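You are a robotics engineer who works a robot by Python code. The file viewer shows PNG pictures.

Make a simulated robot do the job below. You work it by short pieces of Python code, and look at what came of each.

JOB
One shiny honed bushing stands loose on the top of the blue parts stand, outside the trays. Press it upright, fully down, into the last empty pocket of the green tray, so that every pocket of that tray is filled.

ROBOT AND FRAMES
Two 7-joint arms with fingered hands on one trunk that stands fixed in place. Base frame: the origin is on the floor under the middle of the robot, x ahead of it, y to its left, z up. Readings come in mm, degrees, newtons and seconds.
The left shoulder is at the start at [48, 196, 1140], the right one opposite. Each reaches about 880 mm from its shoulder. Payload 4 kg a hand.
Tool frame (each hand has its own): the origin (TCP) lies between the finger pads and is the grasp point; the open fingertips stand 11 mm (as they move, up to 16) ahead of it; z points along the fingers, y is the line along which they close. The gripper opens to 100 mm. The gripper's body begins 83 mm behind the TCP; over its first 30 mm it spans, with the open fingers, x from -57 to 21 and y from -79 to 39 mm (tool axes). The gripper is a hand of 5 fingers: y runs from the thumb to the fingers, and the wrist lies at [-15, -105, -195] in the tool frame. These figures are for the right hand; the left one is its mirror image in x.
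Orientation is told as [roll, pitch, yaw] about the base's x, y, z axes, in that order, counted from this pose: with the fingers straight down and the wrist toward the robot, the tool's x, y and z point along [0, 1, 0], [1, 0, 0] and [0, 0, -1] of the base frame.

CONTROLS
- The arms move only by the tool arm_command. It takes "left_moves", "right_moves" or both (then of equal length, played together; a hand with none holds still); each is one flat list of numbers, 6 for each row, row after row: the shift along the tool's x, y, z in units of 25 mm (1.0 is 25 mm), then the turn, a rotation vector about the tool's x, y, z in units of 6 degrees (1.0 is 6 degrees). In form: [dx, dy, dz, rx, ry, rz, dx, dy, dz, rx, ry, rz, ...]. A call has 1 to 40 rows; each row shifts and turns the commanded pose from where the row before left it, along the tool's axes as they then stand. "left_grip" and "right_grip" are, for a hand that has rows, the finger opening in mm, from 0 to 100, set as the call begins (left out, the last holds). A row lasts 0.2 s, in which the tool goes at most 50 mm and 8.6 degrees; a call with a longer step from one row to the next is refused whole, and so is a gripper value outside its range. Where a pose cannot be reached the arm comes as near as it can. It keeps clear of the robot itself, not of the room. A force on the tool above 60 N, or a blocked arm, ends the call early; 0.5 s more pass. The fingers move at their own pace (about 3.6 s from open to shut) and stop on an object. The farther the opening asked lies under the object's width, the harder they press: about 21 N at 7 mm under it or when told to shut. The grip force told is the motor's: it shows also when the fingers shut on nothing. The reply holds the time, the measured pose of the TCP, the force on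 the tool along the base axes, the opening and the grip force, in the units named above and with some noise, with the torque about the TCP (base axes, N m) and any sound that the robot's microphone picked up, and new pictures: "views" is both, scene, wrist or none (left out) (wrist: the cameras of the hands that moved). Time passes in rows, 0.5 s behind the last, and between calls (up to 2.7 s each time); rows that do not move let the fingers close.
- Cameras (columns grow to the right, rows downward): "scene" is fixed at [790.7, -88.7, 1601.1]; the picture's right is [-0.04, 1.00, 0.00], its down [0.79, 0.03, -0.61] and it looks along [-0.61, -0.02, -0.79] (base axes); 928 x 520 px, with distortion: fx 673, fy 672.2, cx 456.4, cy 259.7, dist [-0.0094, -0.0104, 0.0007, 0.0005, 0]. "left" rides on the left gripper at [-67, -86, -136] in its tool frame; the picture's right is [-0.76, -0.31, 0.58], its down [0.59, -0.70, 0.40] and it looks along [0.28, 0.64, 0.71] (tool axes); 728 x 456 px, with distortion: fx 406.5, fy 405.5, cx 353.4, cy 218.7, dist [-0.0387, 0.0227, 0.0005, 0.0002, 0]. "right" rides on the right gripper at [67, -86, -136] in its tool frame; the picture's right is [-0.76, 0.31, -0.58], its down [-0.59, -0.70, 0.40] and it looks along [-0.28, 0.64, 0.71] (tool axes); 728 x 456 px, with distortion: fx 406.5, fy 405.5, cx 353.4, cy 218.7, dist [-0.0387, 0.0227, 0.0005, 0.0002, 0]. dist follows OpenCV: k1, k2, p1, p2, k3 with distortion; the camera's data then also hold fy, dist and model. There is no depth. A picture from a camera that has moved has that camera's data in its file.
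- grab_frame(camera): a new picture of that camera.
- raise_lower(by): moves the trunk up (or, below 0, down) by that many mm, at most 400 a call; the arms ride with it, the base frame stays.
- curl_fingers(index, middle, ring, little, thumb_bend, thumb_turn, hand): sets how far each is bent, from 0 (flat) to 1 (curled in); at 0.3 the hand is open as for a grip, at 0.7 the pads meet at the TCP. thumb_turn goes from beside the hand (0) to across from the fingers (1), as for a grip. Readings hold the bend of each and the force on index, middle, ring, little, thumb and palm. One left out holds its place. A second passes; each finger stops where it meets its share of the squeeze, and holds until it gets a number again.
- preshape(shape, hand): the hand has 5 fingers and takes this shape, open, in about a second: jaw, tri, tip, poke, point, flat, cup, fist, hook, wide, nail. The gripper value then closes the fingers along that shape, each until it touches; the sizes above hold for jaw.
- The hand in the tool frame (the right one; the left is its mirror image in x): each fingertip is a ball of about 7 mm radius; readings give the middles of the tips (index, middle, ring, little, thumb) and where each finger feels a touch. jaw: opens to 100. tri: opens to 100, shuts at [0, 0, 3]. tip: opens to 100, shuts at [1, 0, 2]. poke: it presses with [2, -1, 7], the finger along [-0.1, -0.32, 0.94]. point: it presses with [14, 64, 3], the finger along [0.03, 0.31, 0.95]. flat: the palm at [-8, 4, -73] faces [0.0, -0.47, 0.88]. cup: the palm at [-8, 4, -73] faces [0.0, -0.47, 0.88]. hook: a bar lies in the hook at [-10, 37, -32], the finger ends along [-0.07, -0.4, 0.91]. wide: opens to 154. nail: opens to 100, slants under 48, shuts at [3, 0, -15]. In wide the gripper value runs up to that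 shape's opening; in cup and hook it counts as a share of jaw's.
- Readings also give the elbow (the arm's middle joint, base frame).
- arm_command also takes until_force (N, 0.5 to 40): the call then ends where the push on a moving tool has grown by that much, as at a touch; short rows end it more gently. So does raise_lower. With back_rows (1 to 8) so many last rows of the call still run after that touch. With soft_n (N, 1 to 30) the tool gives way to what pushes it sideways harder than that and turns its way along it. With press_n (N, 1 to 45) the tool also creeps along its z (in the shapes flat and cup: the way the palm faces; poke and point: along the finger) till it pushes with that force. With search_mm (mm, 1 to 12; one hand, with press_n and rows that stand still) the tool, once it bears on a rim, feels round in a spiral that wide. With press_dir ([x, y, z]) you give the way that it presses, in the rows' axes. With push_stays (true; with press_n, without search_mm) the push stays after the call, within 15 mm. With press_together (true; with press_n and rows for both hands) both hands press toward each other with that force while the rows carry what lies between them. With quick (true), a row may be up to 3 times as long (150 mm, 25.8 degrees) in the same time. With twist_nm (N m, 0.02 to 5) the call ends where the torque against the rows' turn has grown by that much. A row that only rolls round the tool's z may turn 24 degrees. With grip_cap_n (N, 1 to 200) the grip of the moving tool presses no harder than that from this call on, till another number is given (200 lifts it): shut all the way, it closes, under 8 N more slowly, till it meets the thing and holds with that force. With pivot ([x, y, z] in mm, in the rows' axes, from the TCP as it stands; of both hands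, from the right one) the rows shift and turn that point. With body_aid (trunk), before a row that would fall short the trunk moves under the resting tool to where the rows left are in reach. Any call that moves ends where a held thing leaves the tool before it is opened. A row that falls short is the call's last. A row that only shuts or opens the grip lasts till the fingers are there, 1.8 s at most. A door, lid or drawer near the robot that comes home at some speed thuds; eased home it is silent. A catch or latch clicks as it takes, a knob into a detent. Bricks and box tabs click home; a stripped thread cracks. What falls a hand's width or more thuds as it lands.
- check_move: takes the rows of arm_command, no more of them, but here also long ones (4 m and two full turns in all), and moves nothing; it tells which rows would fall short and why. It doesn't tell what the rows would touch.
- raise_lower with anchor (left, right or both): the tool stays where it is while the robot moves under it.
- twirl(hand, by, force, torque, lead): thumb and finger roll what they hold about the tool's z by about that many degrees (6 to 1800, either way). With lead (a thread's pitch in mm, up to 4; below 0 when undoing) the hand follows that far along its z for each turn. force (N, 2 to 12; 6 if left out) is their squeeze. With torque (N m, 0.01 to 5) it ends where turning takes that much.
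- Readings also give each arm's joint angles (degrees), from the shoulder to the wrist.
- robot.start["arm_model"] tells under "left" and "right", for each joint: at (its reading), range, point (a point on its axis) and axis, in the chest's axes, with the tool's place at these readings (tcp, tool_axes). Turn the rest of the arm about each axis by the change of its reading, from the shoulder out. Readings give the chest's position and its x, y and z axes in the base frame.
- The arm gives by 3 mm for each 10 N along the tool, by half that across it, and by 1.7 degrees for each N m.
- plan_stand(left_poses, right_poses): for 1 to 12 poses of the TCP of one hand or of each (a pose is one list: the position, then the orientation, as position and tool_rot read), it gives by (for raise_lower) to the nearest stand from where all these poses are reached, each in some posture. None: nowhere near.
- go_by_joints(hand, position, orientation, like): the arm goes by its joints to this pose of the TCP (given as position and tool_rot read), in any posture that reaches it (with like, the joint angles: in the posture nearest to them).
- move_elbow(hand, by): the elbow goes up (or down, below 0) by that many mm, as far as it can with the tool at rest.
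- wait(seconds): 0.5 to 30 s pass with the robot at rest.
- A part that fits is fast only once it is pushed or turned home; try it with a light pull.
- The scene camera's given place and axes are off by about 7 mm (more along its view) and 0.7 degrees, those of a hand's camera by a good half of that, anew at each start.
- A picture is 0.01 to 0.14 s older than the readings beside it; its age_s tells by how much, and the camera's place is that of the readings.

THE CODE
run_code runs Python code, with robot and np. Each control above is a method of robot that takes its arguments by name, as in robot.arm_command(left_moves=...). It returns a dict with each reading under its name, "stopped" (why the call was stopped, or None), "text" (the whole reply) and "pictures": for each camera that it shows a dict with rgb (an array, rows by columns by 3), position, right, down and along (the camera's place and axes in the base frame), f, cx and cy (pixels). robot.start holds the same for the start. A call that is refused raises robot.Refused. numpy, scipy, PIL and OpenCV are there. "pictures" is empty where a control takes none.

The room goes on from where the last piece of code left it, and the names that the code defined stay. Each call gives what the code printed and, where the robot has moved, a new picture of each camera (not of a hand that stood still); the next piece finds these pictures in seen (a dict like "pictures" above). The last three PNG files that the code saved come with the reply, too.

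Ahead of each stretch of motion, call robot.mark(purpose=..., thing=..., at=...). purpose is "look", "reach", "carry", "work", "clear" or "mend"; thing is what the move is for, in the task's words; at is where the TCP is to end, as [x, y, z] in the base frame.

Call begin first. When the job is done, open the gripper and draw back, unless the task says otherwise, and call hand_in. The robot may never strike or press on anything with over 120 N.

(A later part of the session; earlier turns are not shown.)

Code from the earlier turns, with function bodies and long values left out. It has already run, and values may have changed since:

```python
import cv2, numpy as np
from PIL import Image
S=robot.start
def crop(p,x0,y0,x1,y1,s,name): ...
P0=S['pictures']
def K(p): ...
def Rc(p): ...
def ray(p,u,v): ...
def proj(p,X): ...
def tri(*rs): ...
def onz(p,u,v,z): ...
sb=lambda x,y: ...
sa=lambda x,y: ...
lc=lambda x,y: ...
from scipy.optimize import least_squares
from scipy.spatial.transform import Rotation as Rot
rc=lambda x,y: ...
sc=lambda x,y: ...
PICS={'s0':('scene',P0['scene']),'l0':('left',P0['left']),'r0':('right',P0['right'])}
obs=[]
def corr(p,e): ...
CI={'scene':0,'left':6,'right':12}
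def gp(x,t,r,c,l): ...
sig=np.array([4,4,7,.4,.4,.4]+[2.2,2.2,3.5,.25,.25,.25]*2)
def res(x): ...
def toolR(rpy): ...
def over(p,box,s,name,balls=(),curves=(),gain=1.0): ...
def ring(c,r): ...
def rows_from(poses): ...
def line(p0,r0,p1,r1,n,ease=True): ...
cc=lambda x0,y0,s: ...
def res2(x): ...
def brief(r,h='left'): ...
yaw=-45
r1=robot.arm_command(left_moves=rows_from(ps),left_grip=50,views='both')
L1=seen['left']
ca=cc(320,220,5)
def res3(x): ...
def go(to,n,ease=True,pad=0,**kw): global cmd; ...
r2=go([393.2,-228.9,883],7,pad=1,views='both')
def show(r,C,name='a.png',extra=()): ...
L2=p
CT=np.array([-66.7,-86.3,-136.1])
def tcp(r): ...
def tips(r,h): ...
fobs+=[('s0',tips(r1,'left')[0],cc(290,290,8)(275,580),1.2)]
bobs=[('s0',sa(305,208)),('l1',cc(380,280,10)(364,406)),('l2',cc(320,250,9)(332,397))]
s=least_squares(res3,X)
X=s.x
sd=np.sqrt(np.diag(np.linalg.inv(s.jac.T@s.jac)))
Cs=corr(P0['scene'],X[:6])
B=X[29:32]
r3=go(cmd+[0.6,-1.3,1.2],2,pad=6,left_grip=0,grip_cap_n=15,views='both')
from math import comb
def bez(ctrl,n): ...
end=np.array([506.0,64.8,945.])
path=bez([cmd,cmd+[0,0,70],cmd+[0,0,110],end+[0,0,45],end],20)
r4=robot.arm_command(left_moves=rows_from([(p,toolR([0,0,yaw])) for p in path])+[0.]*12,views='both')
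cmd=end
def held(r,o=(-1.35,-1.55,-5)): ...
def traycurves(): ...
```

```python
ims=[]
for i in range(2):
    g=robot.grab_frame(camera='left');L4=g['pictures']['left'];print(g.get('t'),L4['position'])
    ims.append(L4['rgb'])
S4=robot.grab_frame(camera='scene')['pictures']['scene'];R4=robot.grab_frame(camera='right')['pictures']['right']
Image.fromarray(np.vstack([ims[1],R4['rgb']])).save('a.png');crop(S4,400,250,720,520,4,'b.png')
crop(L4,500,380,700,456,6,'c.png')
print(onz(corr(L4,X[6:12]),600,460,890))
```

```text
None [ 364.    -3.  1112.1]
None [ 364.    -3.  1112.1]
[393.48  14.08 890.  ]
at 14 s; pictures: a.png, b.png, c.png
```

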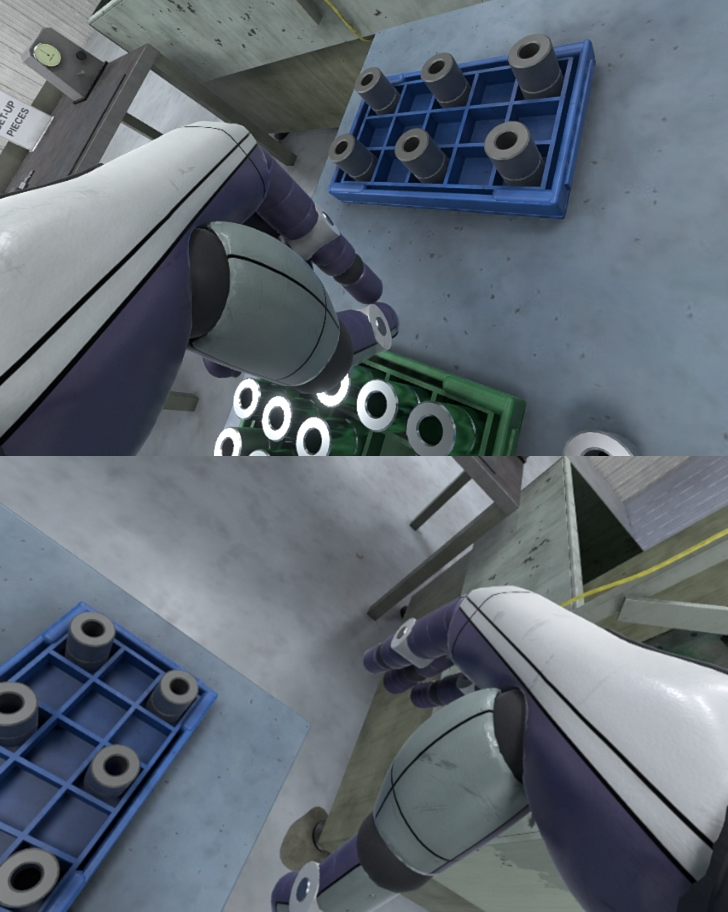

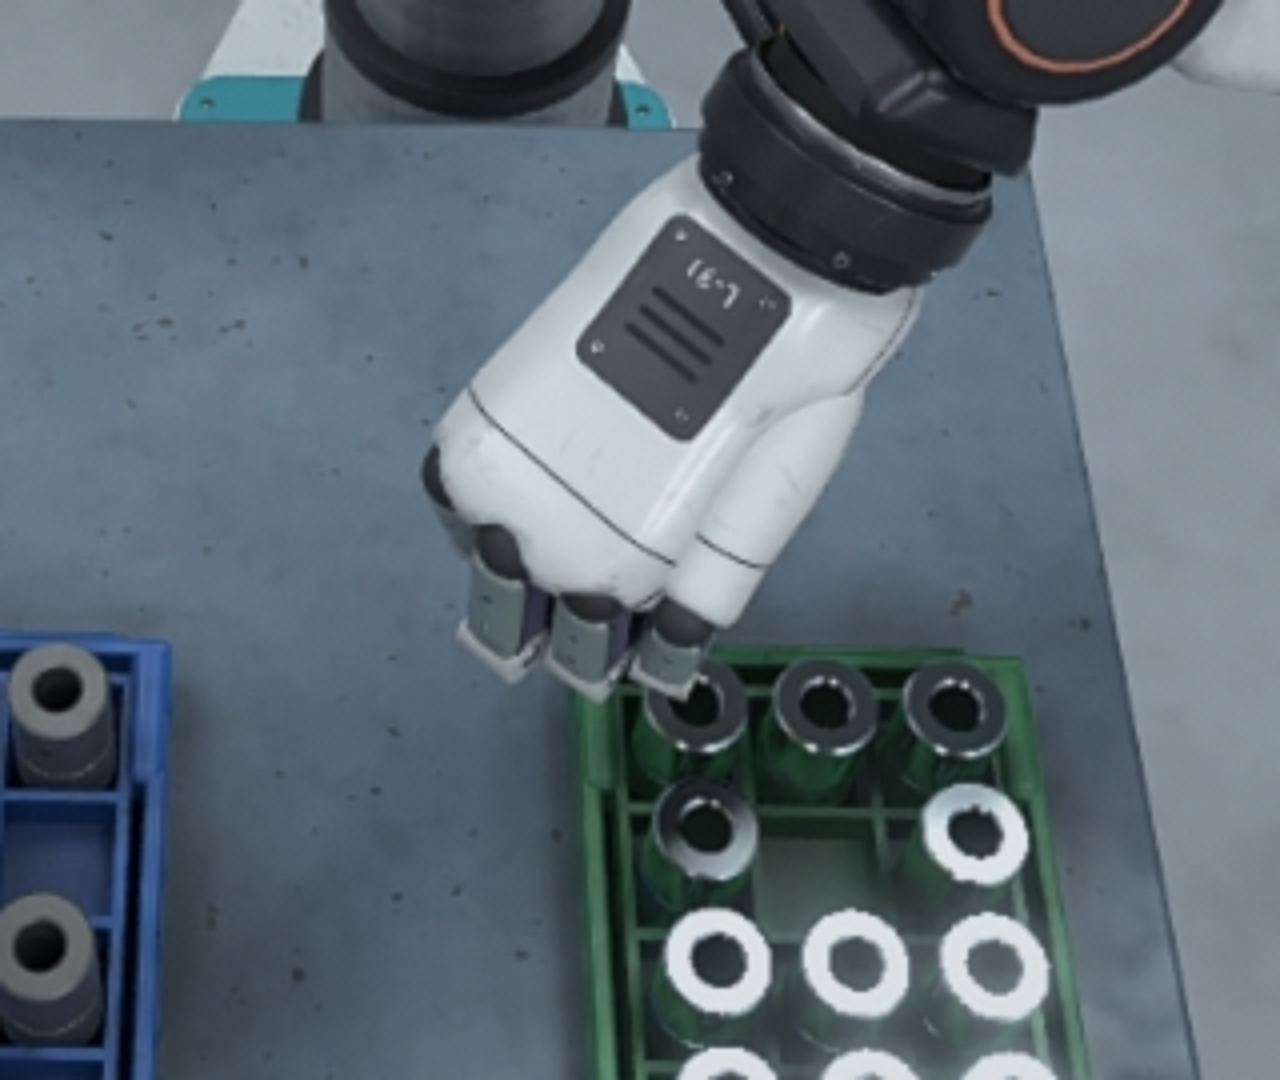

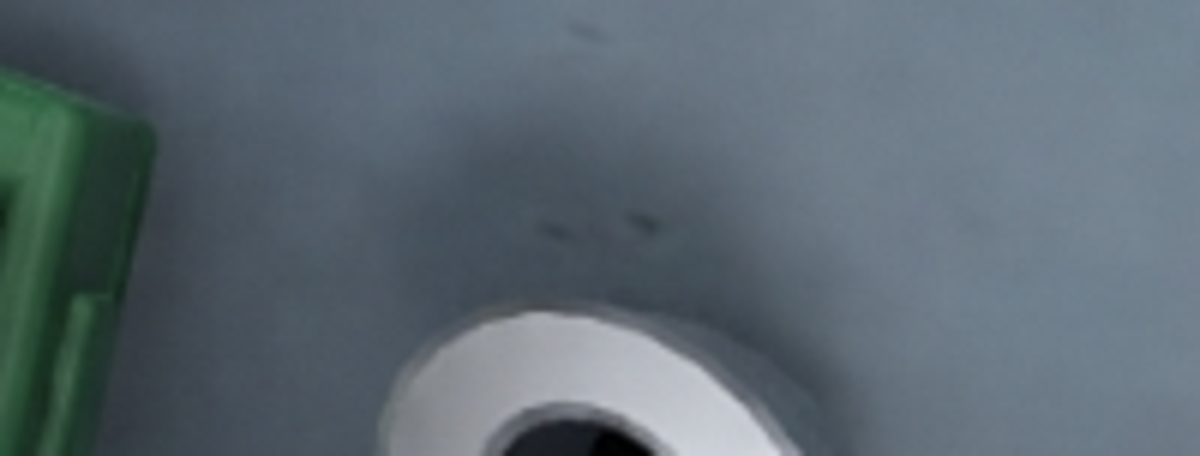

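```python
cmd=tcp(r4).copy()
robot.mark(purpose="mend",thing="dropped shiny honed bushing",at=[393.5,14,935])
r5=go([393.5,14,937],8,pad=2,left_grip=52,views='both')
B5=np.array([393.5,14,890])
show(r5,B5);print(tcp(r5))
crop(r5['pictures']['left'],380,280,490,375,10,'b.png')
```

```text
stopped None t 16.1
left_position: [394.1, 12.9, 936.1]
left_tool_rot: [0.0, 0.0, -45.1]
left_ft_force: [0.1, 0.0, 1.4]
left_mean force: [-0.02, 0.12, 0.44]
left_ft_torque: [0.0, 0.03, 0.01]
left_opening: 49.4
left_grip_force: 0.1
left_shape: tip
left_bend: [0.49, 0.91, 0.94, 0.96, 0.5, 1.0]
left_finger forces: [0.1, 0.1, 0.0, 0.1, 0.0, 0.0]
left_fingertips: [[-0.1, 33.1, 3.5], [8.8, -11.9, -33.4], [24.4, -17.7, -40.8], [32.6, -15.8, -48.3], [0.0, -33.5, 3.4]]
left_joint angles: [73.7, 41.8, -68.7, 137.1, 57.3, -79.7, 44.9]
left_elbow: [306.1, 404.8, 1048.4]
left joints allow a turn about the tool's z of: [220.0, -110.0]
[393.76  12.15 935.9 ]
at 16 s; pictures: scene, left, a.png, b.png
```

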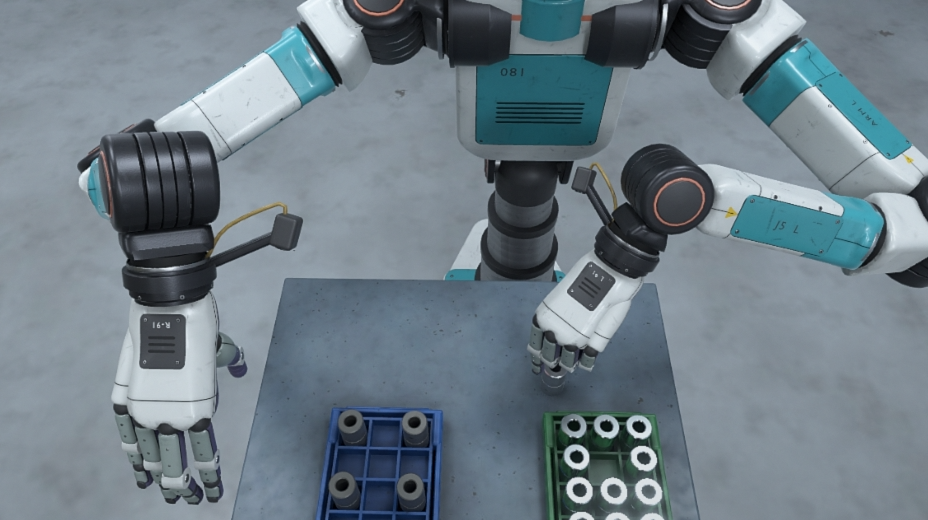

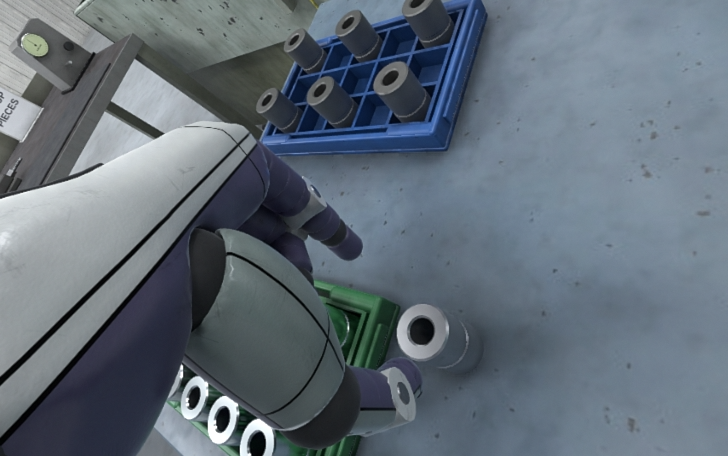

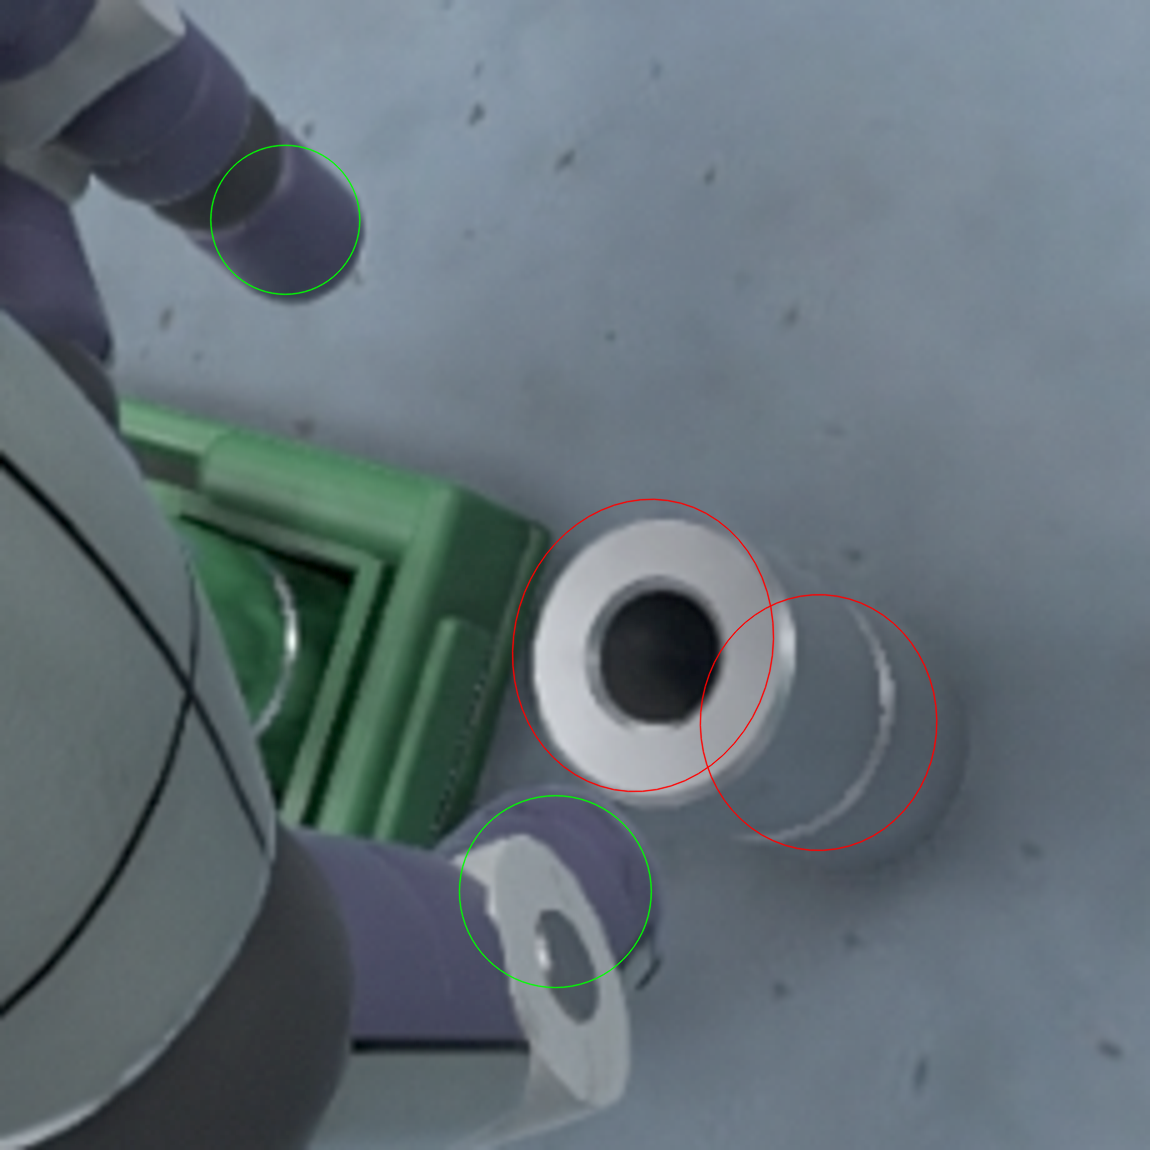

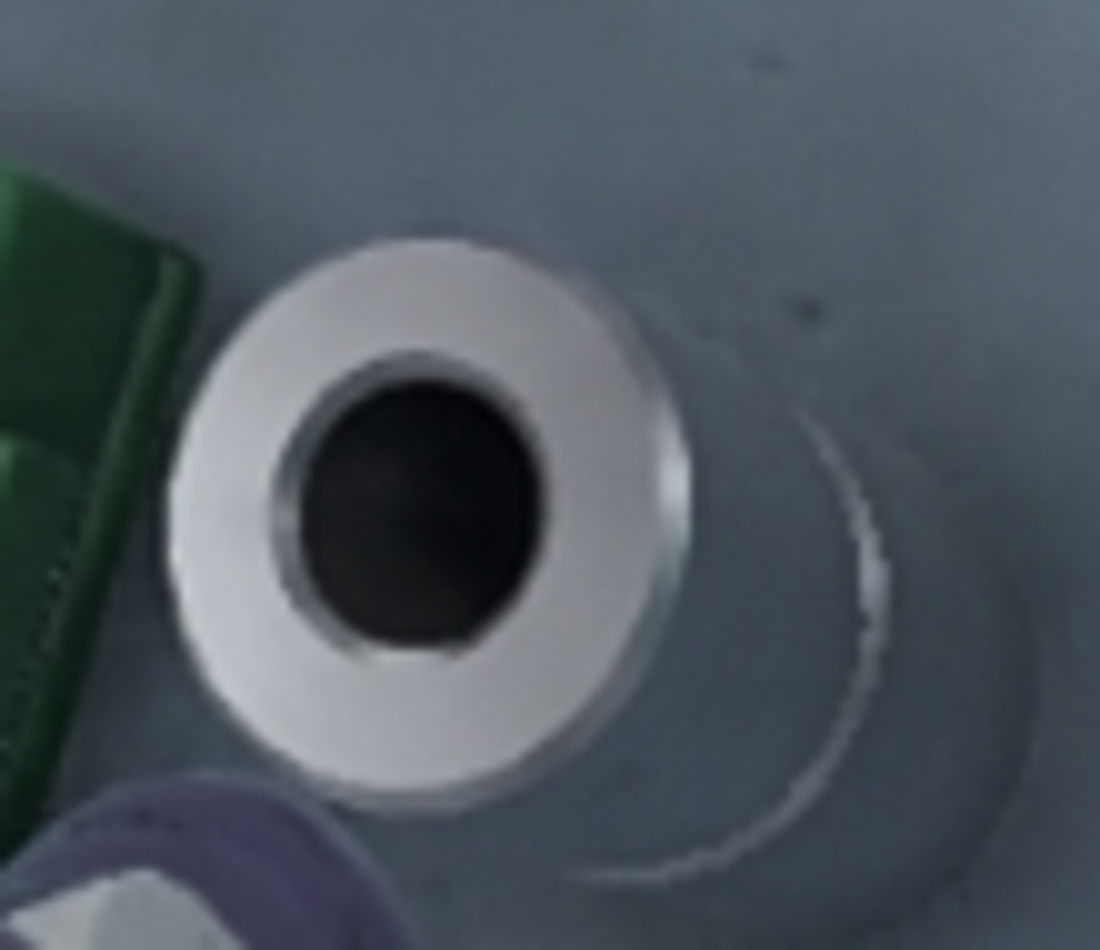

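```python
def avg(cam,n=4):
    ps=[robot.grab_frame(camera=cam)['pictures'][cam] for i in range(n)]
    q=dict(ps[0]);q['rgb']=np.mean([p['rgb'] for p in ps],0).round().astype(np.uint8);return q
L5=avg('left');S5=avg('scene')
c5=corr(L5,X[6:12])
B5=onz(c5,*cc(380,280,10)(412,508),B[2]);print(B5)
def unwrap(p,c,C,R=14.3):
    a0=np.arctan2(*(c['position']-C)[[1,0]])
    a=a0+np.radians(np.linspace(-80,80,200));h=np.arange(-4,50,.1)
    A,H=np.meshgrid(a,h)
    P=np.c_[C[0]+R*np.cos(A).ravel(),C[1]+R*np.sin(A).ravel(),C[2]-H.ravel()]
    uv=proj(c,P).reshape(len(h),len(a),2).astype(np.float32)
    im=cv2.remap(p['rgb'],uv[...,0],uv[...,1],cv2.INTER_CUBIC)
    im=np.clip(im.astype(float)*1.6,0,255).astype(np.uint8)
    for k in range(0,50,5):
        y=int((k+4)*10);im[y,:12]=(255,0,0);cv2.putText(im,str(k),(13,y+4),0,.35,(255,255,0))
    return im
c1=corr(L1,X[6:12]);c2=corr(L2,X[6:12])
U=[unwrap(L1,c1,onz(c1,*bobs[1][1],B[2])),unwrap(L2,c2,onz(c2,*bobs[2][1],B[2])),unwrap(P0['scene'],Cs,onz(Cs,*bobs[0][1],B[2])),unwrap(L5,c5,B5),unwrap(S5,Cs,B5),unwrap(S5,Cs,gp(X,'b',0,2,'t')),unwrap(S5,Cs,gp(X,'b',0,0,'t'))]
Image.fromarray(np.hstack(U)).save('a.png')
crop(L5,240,0,500,170,5,'b.png');crop(L5,150,270,410,456,5,'c.png')
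```

```text
[390.78  14.73 889.84]
at 16 s; pictures: a.png, b.png, c.png
```

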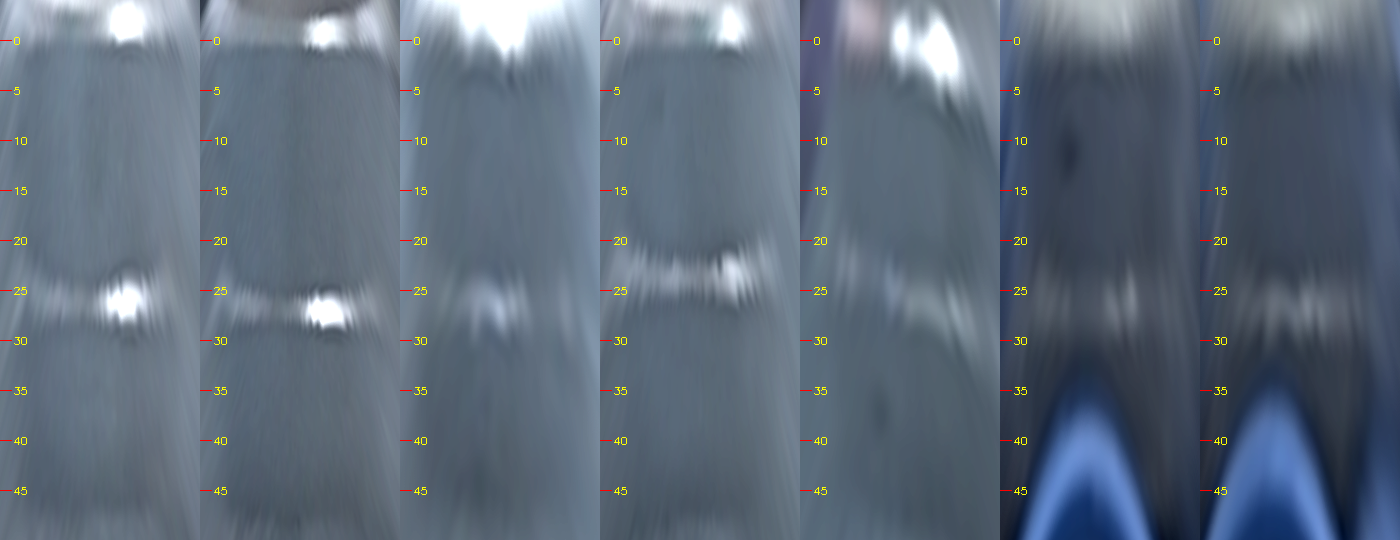

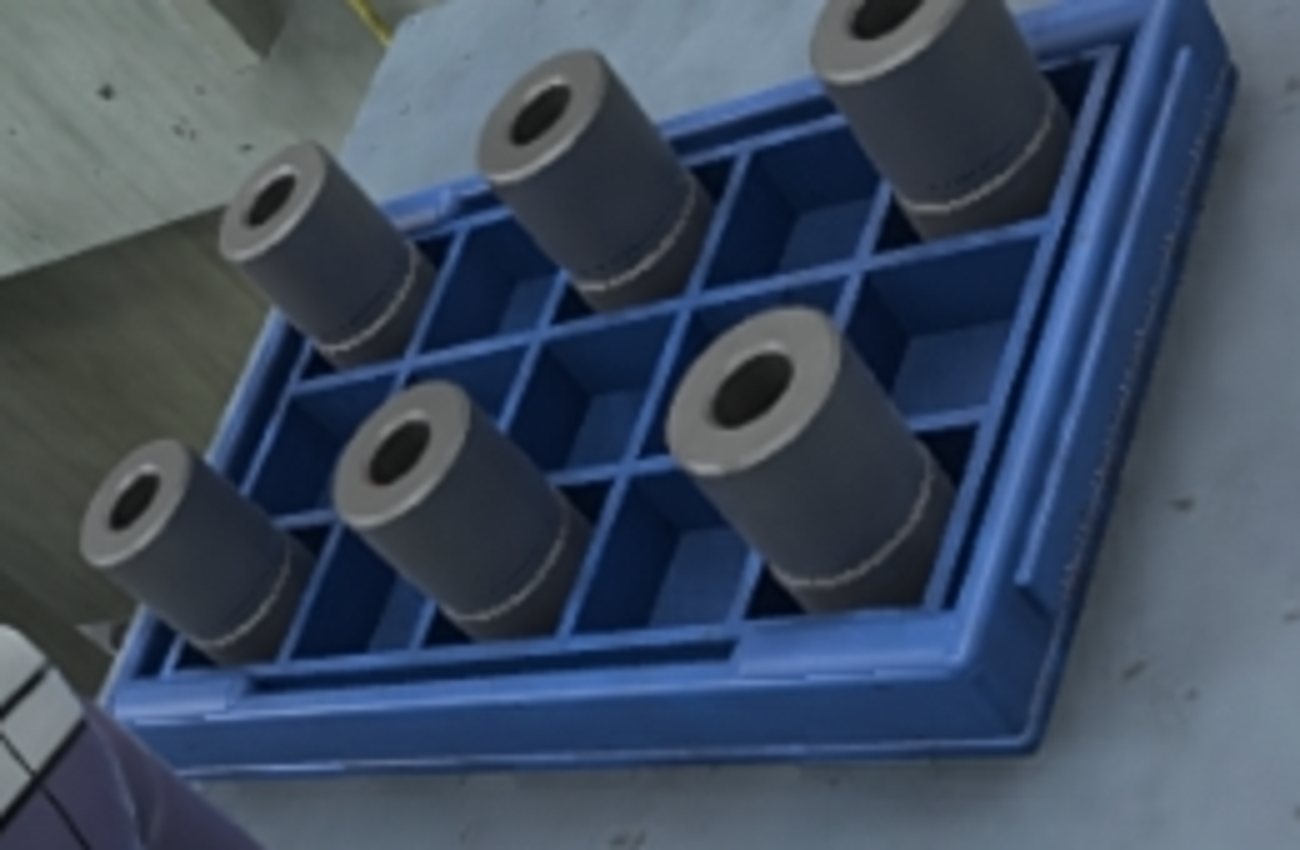

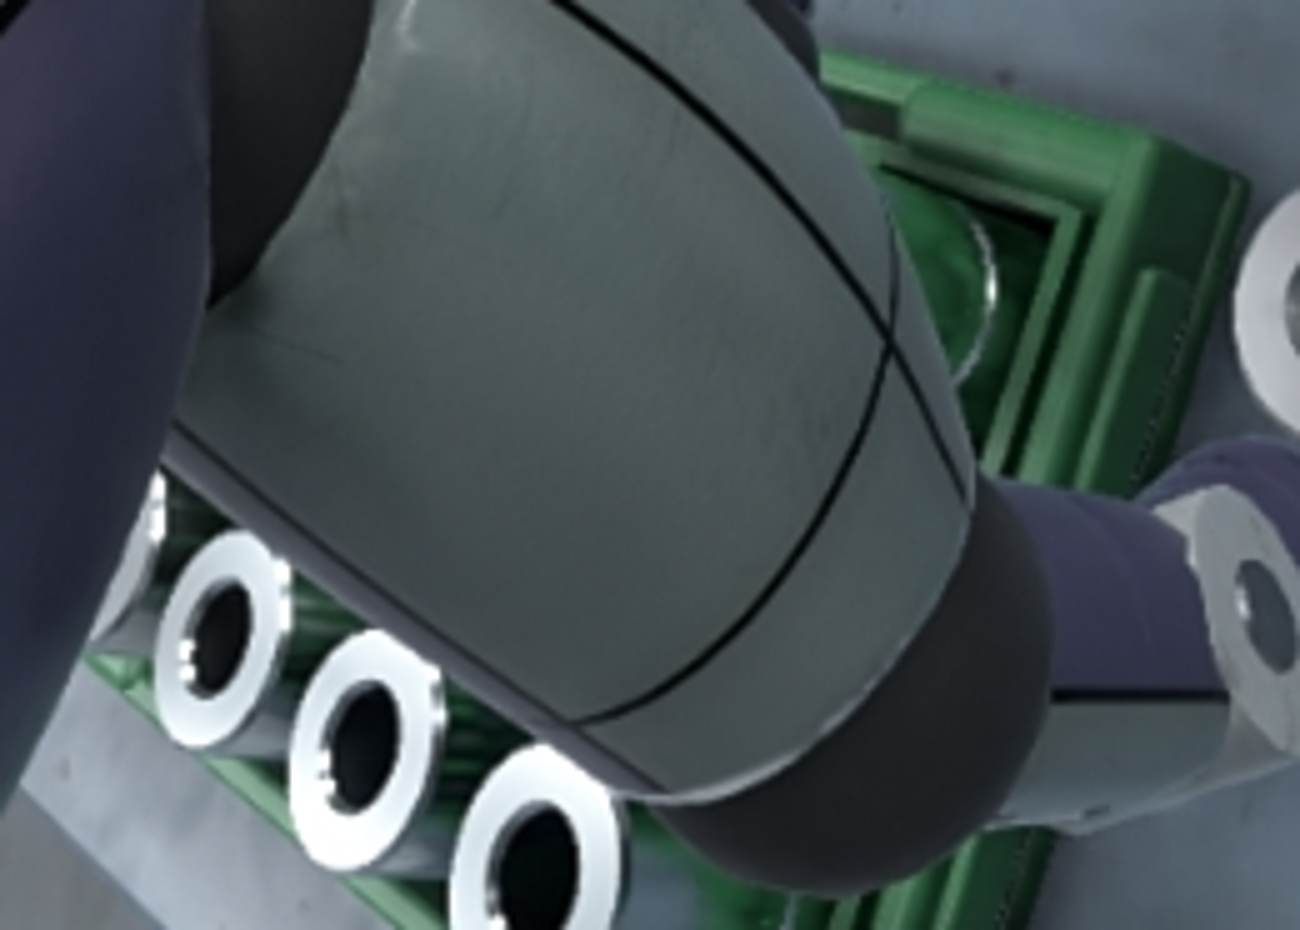

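```python
PICS['l5']=('left',L5);PICS['l4']=('left',L4)
f=cc(240,0,5)
for (a,b),uv in {(0,2):(752,388),(2,2):(400,451),(4,2):(134,500),(2,0):(541,114),(4,0):(271,199)}.items(): obs.append(('l5','b',a,b,'t',f(*uv)))
for (a,b),uv in {(.5,.5):(858,266),(1.5,.5):(688,303),(2.5,.5):(540,335),(1.5,1.5):(625,469),(-.5,.5):(1049,226),(-.5,1.5):(991,413),(1.5,2.5):(562,643),(.5,2.5):(735,629)}.items(): obs.append(('l5','b',a,b,'w',f(*uv)))
f=cc(150,270,5);obs.append(('l5','g',-.5,-.5,'w',f(1072,210)))
def ident(k,uv,t):
    c=corr(PICS[k][1],X[CI[PICS[k][0]]:][:6])
    d={(a,b):np.linalg.norm(proj(c,gp(X,t,a,b,'t'))[0]-uv) for a in range(5) for b in range(3)};m=min(d,key=d.get);print(k,m,round(d[m],1));obs.append((k,t,*m,'t',uv))
for uv in ((219,638),(361,748)): ident('l5',f(*uv),'g')
ident('l4',cc(290,200,5)(429,1022),'g')
obs.append(('l4','g',-.5,-.5,'w',cc(290,200,5)(1003,1060)));obs.append(('l4','g',.5,-.5,'w',cc(290,200,5)(725,953)));obs.append(('l4','g',1.5,-.5,'w',cc(290,200,5)(493,860)))
crop(S5,520,340,600,410,12,'a.png');crop(L4,320,25,610,225,5,'b.png');crop(P0['right'],250,140,490,456,4,'c.png')
H=np.array([390,-70,950.])
for th in (0,30,50):
    print(th,robot.plan_stand(left_poses=[[*(H+[0,15,0]),-90,th,0]],right_poses=[[*(H-[0,20,0]),90,th,0],[503,66,895,0,0,45]])['text'])
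def sl(p0,Ra,p1,Rb,n,ease=True,via=None):
    t=np.linspace(0,1,n+1); t=t*t*(3-2*t) if ease else t
    w=Rot.from_matrix(Ra.T@Rb).as_rotvec();p0=np.array(p0,float);p1=np.array(p1,float)
    P=[p0+(p1-p0)*k for k in t] if via is None else bez([p0,*via,p1],n)
    return [(p,Ra@Rot.from_rotvec(w*k).as_matrix()) for p,k in zip(P,t)]
for th in (0,30,50):
    pl=sl(cmd,toolR([0,0,-45]),H+[0,15,0],toolR([-90,th,0]),20)
    pr=sl(r5['right_position'],toolR([0,0,0]),H-[0,20,0],toolR([90,th,0]),20)
    print(th,robot.check_move(left_moves=rows_from(pl),right_moves=rows_from(pr))['text'])
```

```text
l5 (2, 2) 3.7
l5 (1, 2) 3.5
l4 (1, 0) 3.7
0 by: 0.0
30 by: 0.0
50 by: 0.0
0 every row is in reach
left fingertips at the last pose, as now bent (base frame): [[424.0, -60.0, 950.0], [379.0, -23.0, 941.0], [374.0, -15.0, 926.0], [375.0, -7.0, 917.0], [357.0, -59.0, 950.0]]
right fingertips at the last pose, as now bent (base frame): [[445.0, -90.0, 958.0], [447.0, -86.0, 941.0], [447.0, -90.0, 924.0], [443.0, -111.0, 909.0], [332.0, -87.0, 952.0]]
30 every row is in reach
left fingertips at the last pose, as now bent (base frame): [[419.0, -60.0, 933.0], [375.0, -23.0, 948.0], [364.0, -15.0, 938.0], [360.0, -7.0, 929.0], [361.0, -59.0, 967.0]]
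right fingertips at the last pose, as now bent (base frame): [[440.0, -90.0, 930.0], [434.0, -86.0, 914.0], [425.0, -90.0, 900.0], [414.0, -111.0, 889.0], [340.0, -87.0, 981.0]]
50 every row is in reach
left fingertips at the last pose, as now bent (base frame): [[411.0, -60.0, 924.0], [376.0, -23.0, 953.0], [361.0, -15.0, 947.0], [355.0, -7.0, 941.0], [368.0, -59.0, 976.0]]
right fingertips at the last pose, as now bent (base frame): [[429.0, -90.0, 914.0], [418.0, -86.0, 902.0], [405.0, -90.0, 891.0], [391.0, -111.0, 884.0], [352.0, -87.0, 997.0]]
at 16 s; pictures: scene, a.png, b.png, c.png
```

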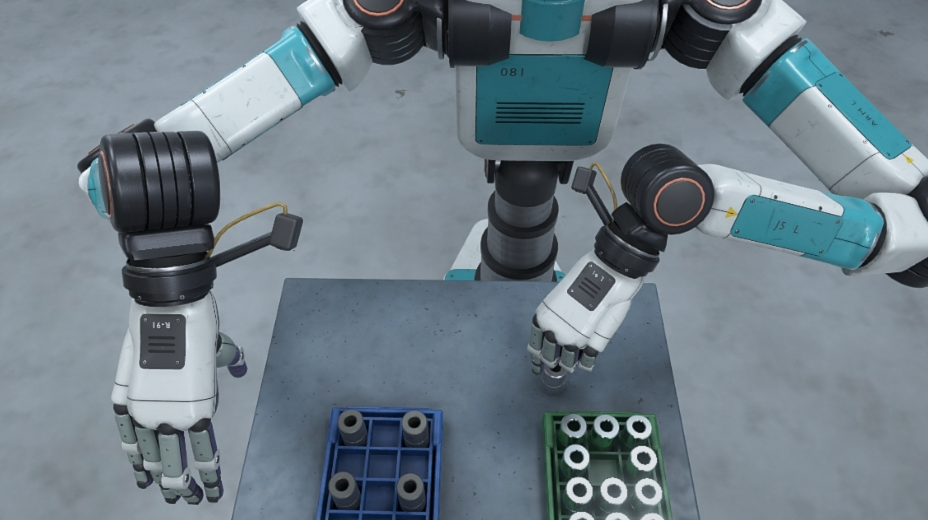

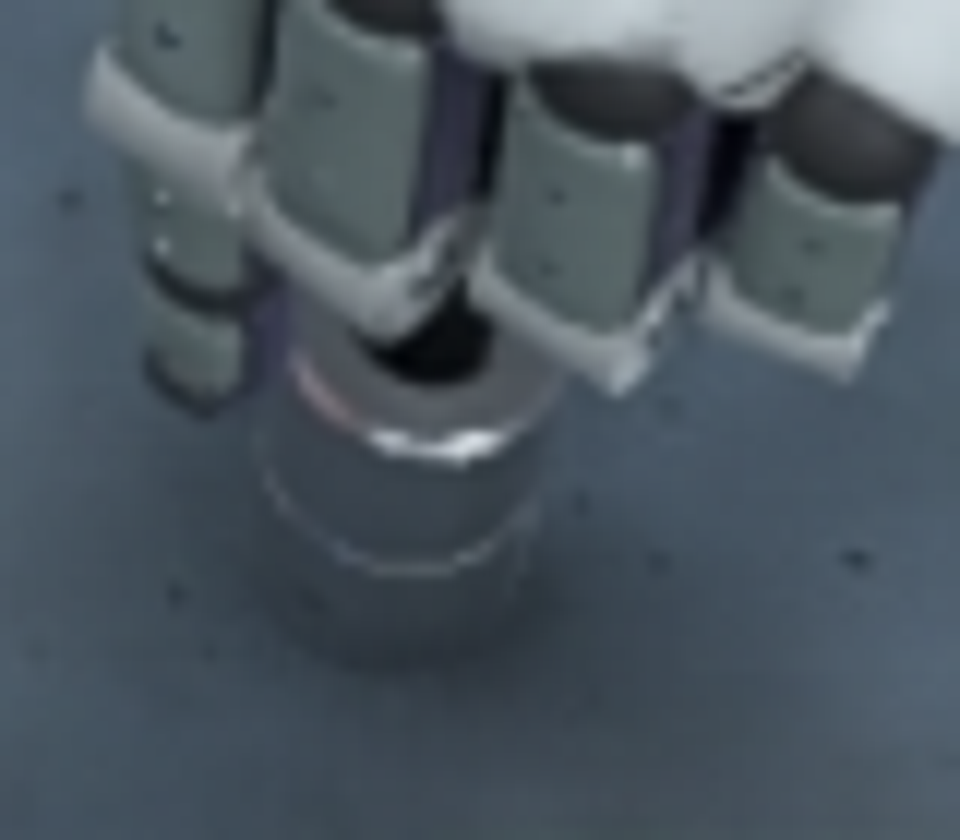

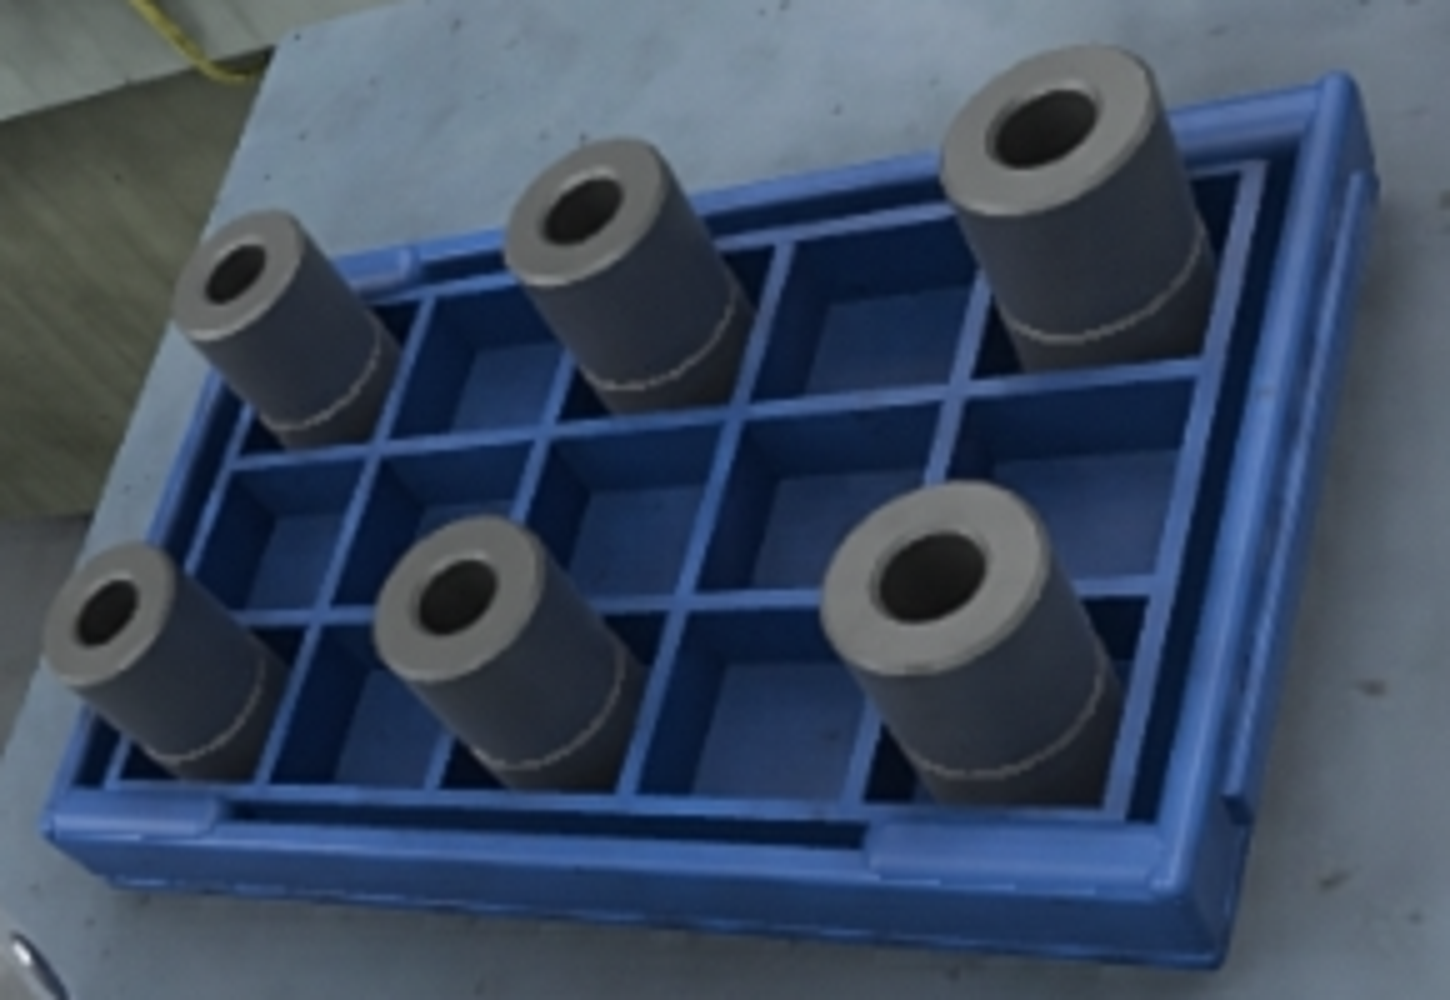

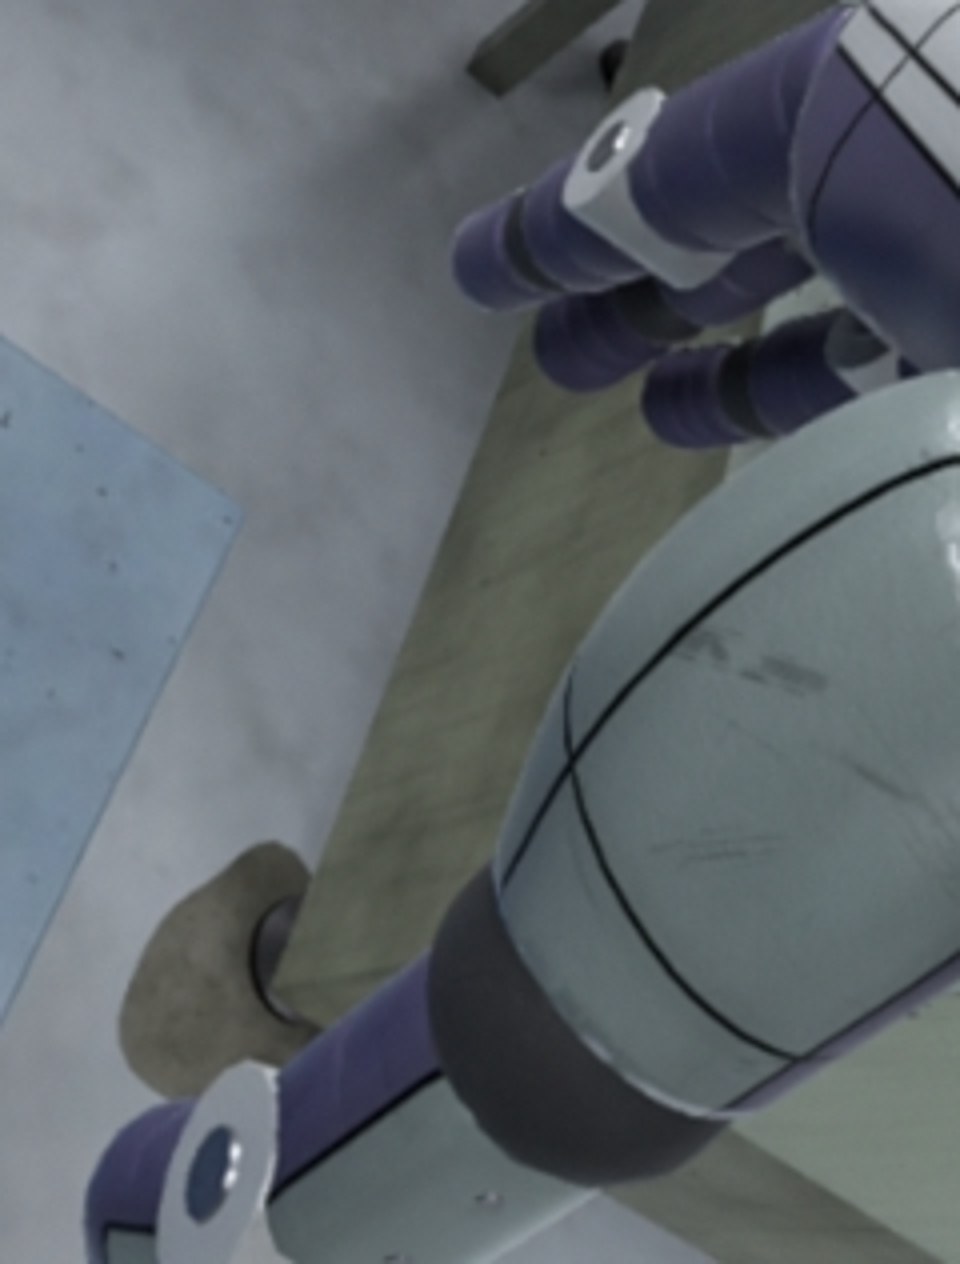

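```python
f=cc(320,25,5)
for (a,b),uv in {(0,2):(930,576),(2,2):(456,595),(4,2):(106,611),(0,0):(1043,127),(2,0):(581,208),(4,0):(235,273)}.items(): obs.append(('l4','b',a,b,'t',f(*uv)))
for (a,b),uv in {(.5,.5):(956,392),(1.5,.5):(737,413),(2.5,.5):(545,432),(3.5,.5):(373,450),(1.5,1.5):(681,602),(-.5,.5):(1207,367),(-.5,1.5):(1163,586),(1.5,2.5):(622,802),(3.5,1.5):(317,616),(3.5,2.5):(258,793),(-.5,2.5):(1116,814)}.items(): obs.append(('l4','b',a,b,'w',f(*uv)))
CTs={'left':CT,'right':CT*[-1,1,1]}
def toolcam(h):
    p=P0[h];q=dict(p);q['position']=CTs[h];R=toolR([0,0,0]).T@Rc(P0['left'])
    if h=='right': R=np.diag([-1,1,1.])@R@np.diag([-1,1,1.])
    q['right'],q['down'],q['along']=R.T;return q
TC={h:toolcam(h) for h in CTs}
hobs=[('left',np.array(t),cc(250,140,4)(*uv),2) for t,uv in zip([[-6,56,0],[11,57,4],[28,58,0]],[(358,247),(273,334),(162,392)])]
hobs+=[('left',np.array([.2,32.7,4]),ca(146,139),2),('left',np.array([0,-33.2,3.3]),ca(400,790),3)]
hobs+=[('right',np.array(t),cc(250,140,4)(*uv),sg) for t,uv,sg in zip([[6,56,0],[-11,57,4],[-28,58,0],[0,-58.2,2.8]],[(505,256),(588,340),(692,398),(178,1205)],[2,2,2,3])]
fobs=[o for o in fobs if o[0]=='s0']
pts={'B':[B.copy(),bobs],'B5':[B5.copy(),[('l5',cc(380,280,10)(412,508)),('s0',cc(520,340,12)(428,322))]]}
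def solve():
    global X,CAM,PT,Cs
    hk=[k for k in PICS if PICS[k][0]!='scene'];pk=list(pts)
    def cams(x):
        C={k:corr(p,x[CI[n]:CI[n]+6]) for k,(n,p) in PICS.items()}
        for i,k in enumerate(hk): C[k]=corr(C[k],x[29+6*i:35+6*i])
        return C
    n0=29+6*len(hk)
    def rs(x):
        C=cams(x);out=[]
        for k in PICS:
            o=[q for q in obs if q[0]==k]
            if o: out.append(((proj(C[k],[gp(x,*q[1:5]) for q in o])-[q[5] for q in o])/.4).ravel())
        out+=[(proj(C[k],t-[0,0,x[28]])[0]-uv)/sg for k,t,uv,sg in fobs]
        out+=[(proj(corr(TC[h],x[CI[h]:][:6]),t+[0,0,x[28]])[0]-uv)/sg for h,t,uv,sg in hobs]
        for i,n in enumerate(pk): out+=[(proj(C[k],x[n0+3*i:][:3])[0]-uv)/.45 for k,uv in pts[n][1]]
        out+=[[(x[n0+2]-x[n0+5])/.1,x[28]/1.5],x[:18]/sig,x[29:n0]/np.tile([.7,.7,.7,.1,.1,.1],len(hk))]
        return np.concatenate(out)
    s=least_squares(rs,np.r_[X[:29],np.zeros(6*len(hk)),np.concatenate([pts[n][0] for n in pk])]);X=s.x
    sd=np.sqrt(np.diag(np.linalg.inv(s.jac.T@s.jac)));CAM=cams(X);PT={n:X[n0+3*i:][:3] for i,n in enumerate(pk)};Cs=CAM['s0']
    print(X[:18].reshape(3,6),X[18:29],sd[18:29],hk,X[29:n0].reshape(-1,6),PT,'rms',np.sqrt(np.mean(s.fun**2)),np.abs(s.fun).max(),sep='\n')
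solve()
def intool(k,P):
    h=PICS[k][0];c=CAM[k];t=corr(TC[h],X[CI[h]:][:6]);return t['position']+Rc(t)@(Rc(c).T@(P-c['position']))
print('B5 in tool',intool('l5',PT['B5']),'B in tool at first grasp',intool('l2',PT['B']))
robot.mark(purpose="mend",thing="dropped shiny honed bushing",at=[float(PT['B5'][0]),float(PT['B5'][1]),878])
r6=robot.preshape(shape='tri',hand='left');brief(r6)
```

```text
[[ 2.68 -6.92  7.67  0.2  -0.01  0.78]
 [-3.7  -1.51  3.37  0.02  0.08 -0.27]
 [-1.06 -0.91 -2.49  0.19 -0.17  0.04]]
[ 503.54   65.94   -0.01  503.33 -183.79    0.12   35.86   35.85  893.13  860.74    1.34]
[0.56 0.47 0.12 0.54 0.43 0.1  0.07 0.07 1.34 1.37 1.16]
['l0', 'r0', 'l1', 'l2', 'l5', 'l4']
[[-0.12  0.09  1.2  -0.09  0.05  0.  ]
 [-1.09  0.7  -0.13 -0.03 -0.1   0.02]
 [-0.66 -0.53  0.13  0.05 -0.06  0.01]
 [-0.08  0.02 -0.   -0.   -0.    0.  ]
 [-0.74  0.34 -0.9  -0.01 -0.08 -0.  ]
 [ 0.84 -0.6  -0.24  0.09  0.08 -0.05]]
{'B': array([ 393.63, -228.62,  888.71]), 'B5': array([391.83,  14.85, 888.71])}
rms
0.7378864847653365
2.4537858283999725
B5 in tool [-0.06 -2.84 48.21] B in tool at first grasp [-0.08  2.06 -5.15]
stopped None t 17.0
left_position: [394.4, 12.8, 936.4]
left_tool_rot: [0.1, 0.0, -45.1]
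left_ft_force: [1.1, -0.2, -0.4]
left_ft_torque: [0.02, -0.01, -0.01]
left_opening: 97.7
left_grip_force: 0.0
left_shape: tri
left_bend: [0.3, 0.34, 0.94, 0.96, 0.3, 0.98]
left_finger forces: [0.0, 0.1, 0.0, 0.1, 0.0, 0.1]
left_fingertips: [[-8.3, 54.9, -0.4], [9.3, 52.3, 4.0], [24.4, -17.7, -40.8], [32.6, -15.8, -48.3], [-0.3, -57.0, 2.8]]
left_joint angles: [73.7, 41.8, -68.7, 137.1, 57.3, -79.7, 44.9]
left_elbow: [305.2, 404.0, 1051.7]
at 17 s; pictures: scene, left
```

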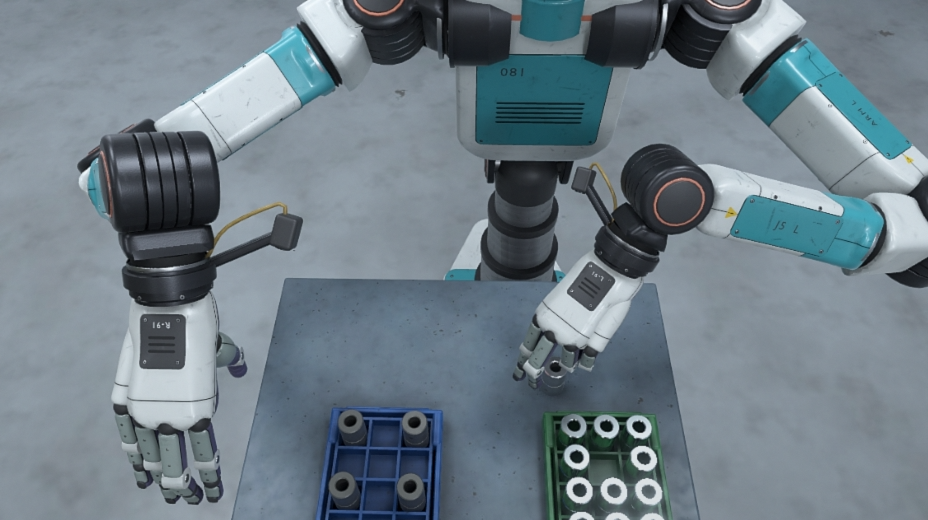

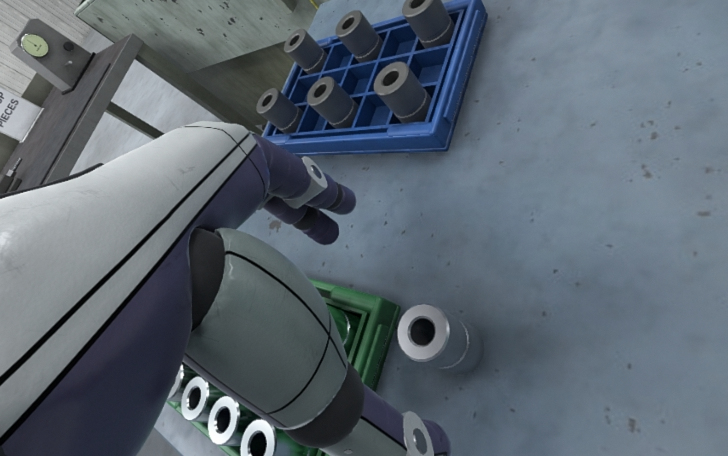

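```python
Rt=toolR([0,0,-45])
r7=go(cmd+Rt@[-.4,-1.2,58.5],9,pad=0,left_grip=42,until_force=5,views='wrist')
def showt(r,h,top,name='a.png',p=None,axis=(0,0,1),hs=(1,47),box=None,extra=()):
    p=p or r['pictures'][h];c=corr(TC[h],X[CI[h]:][:6]);ax=np.array(axis,float);ax/=np.linalg.norm(ax)
    e1=np.cross([0,1,0],ax);e1/=np.linalg.norm(e1);e2=np.cross(ax,e1);a=np.linspace(0,2*np.pi,60)[:,None]
    box=box or ((290,200,520,430) if h=='left' else (210,200,440,430))
    over(p,box,5,name,[(c,np.array(r[h+'_fingertips'][i])+[0,0,X[28]],7,(0,255,0)) for i in (0,1,4)],[(c,np.array(top)+ax*k+14.3*(np.cos(a)*e1+np.sin(a)*e2),(255,0,0)) for k in hs]+list(extra),gain=1.3)
showt(r7,'left',[.3,-1.6,-10.3]);print(tcp(r7))
```

```text
stopped None t 19.9
left_position: [392.8, 13.5, 878.5]
left_tool_rot: [0.0, 0.1, -45.1]
left_ft_force: [-0.4, 0.0, -0.2]
left_ft_torque: [0.01, 0.01, 0.0]
left_opening: 40.7
left_grip_force: 0.0
left_shape: tri
left_bend: [0.53, 0.54, 0.93, 0.96, 0.54, 1.0]
left_finger forces: [0.0, 0.0, 0.0, 0.1, 0.0, 0.1]
left_fingertips: [[-9.3, 28.3, 4.1], [9.7, 28.5, 3.7], [24.4, -17.7, -40.8], [33.2, -16.4, -47.3], [-0.5, -28.6, 2.6]]
left_joint angles: [66.5, 42.9, -73.2, 136.2, 47.5, -75.0, 43.8]
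left_elbow: [291.5, 406.6, 1017.1]
left joints allow a turn about the tool's z of: [220.0, -110.0]
[391.8   12.32 878.85]
at 20 s; pictures: scene, left, a.png
```

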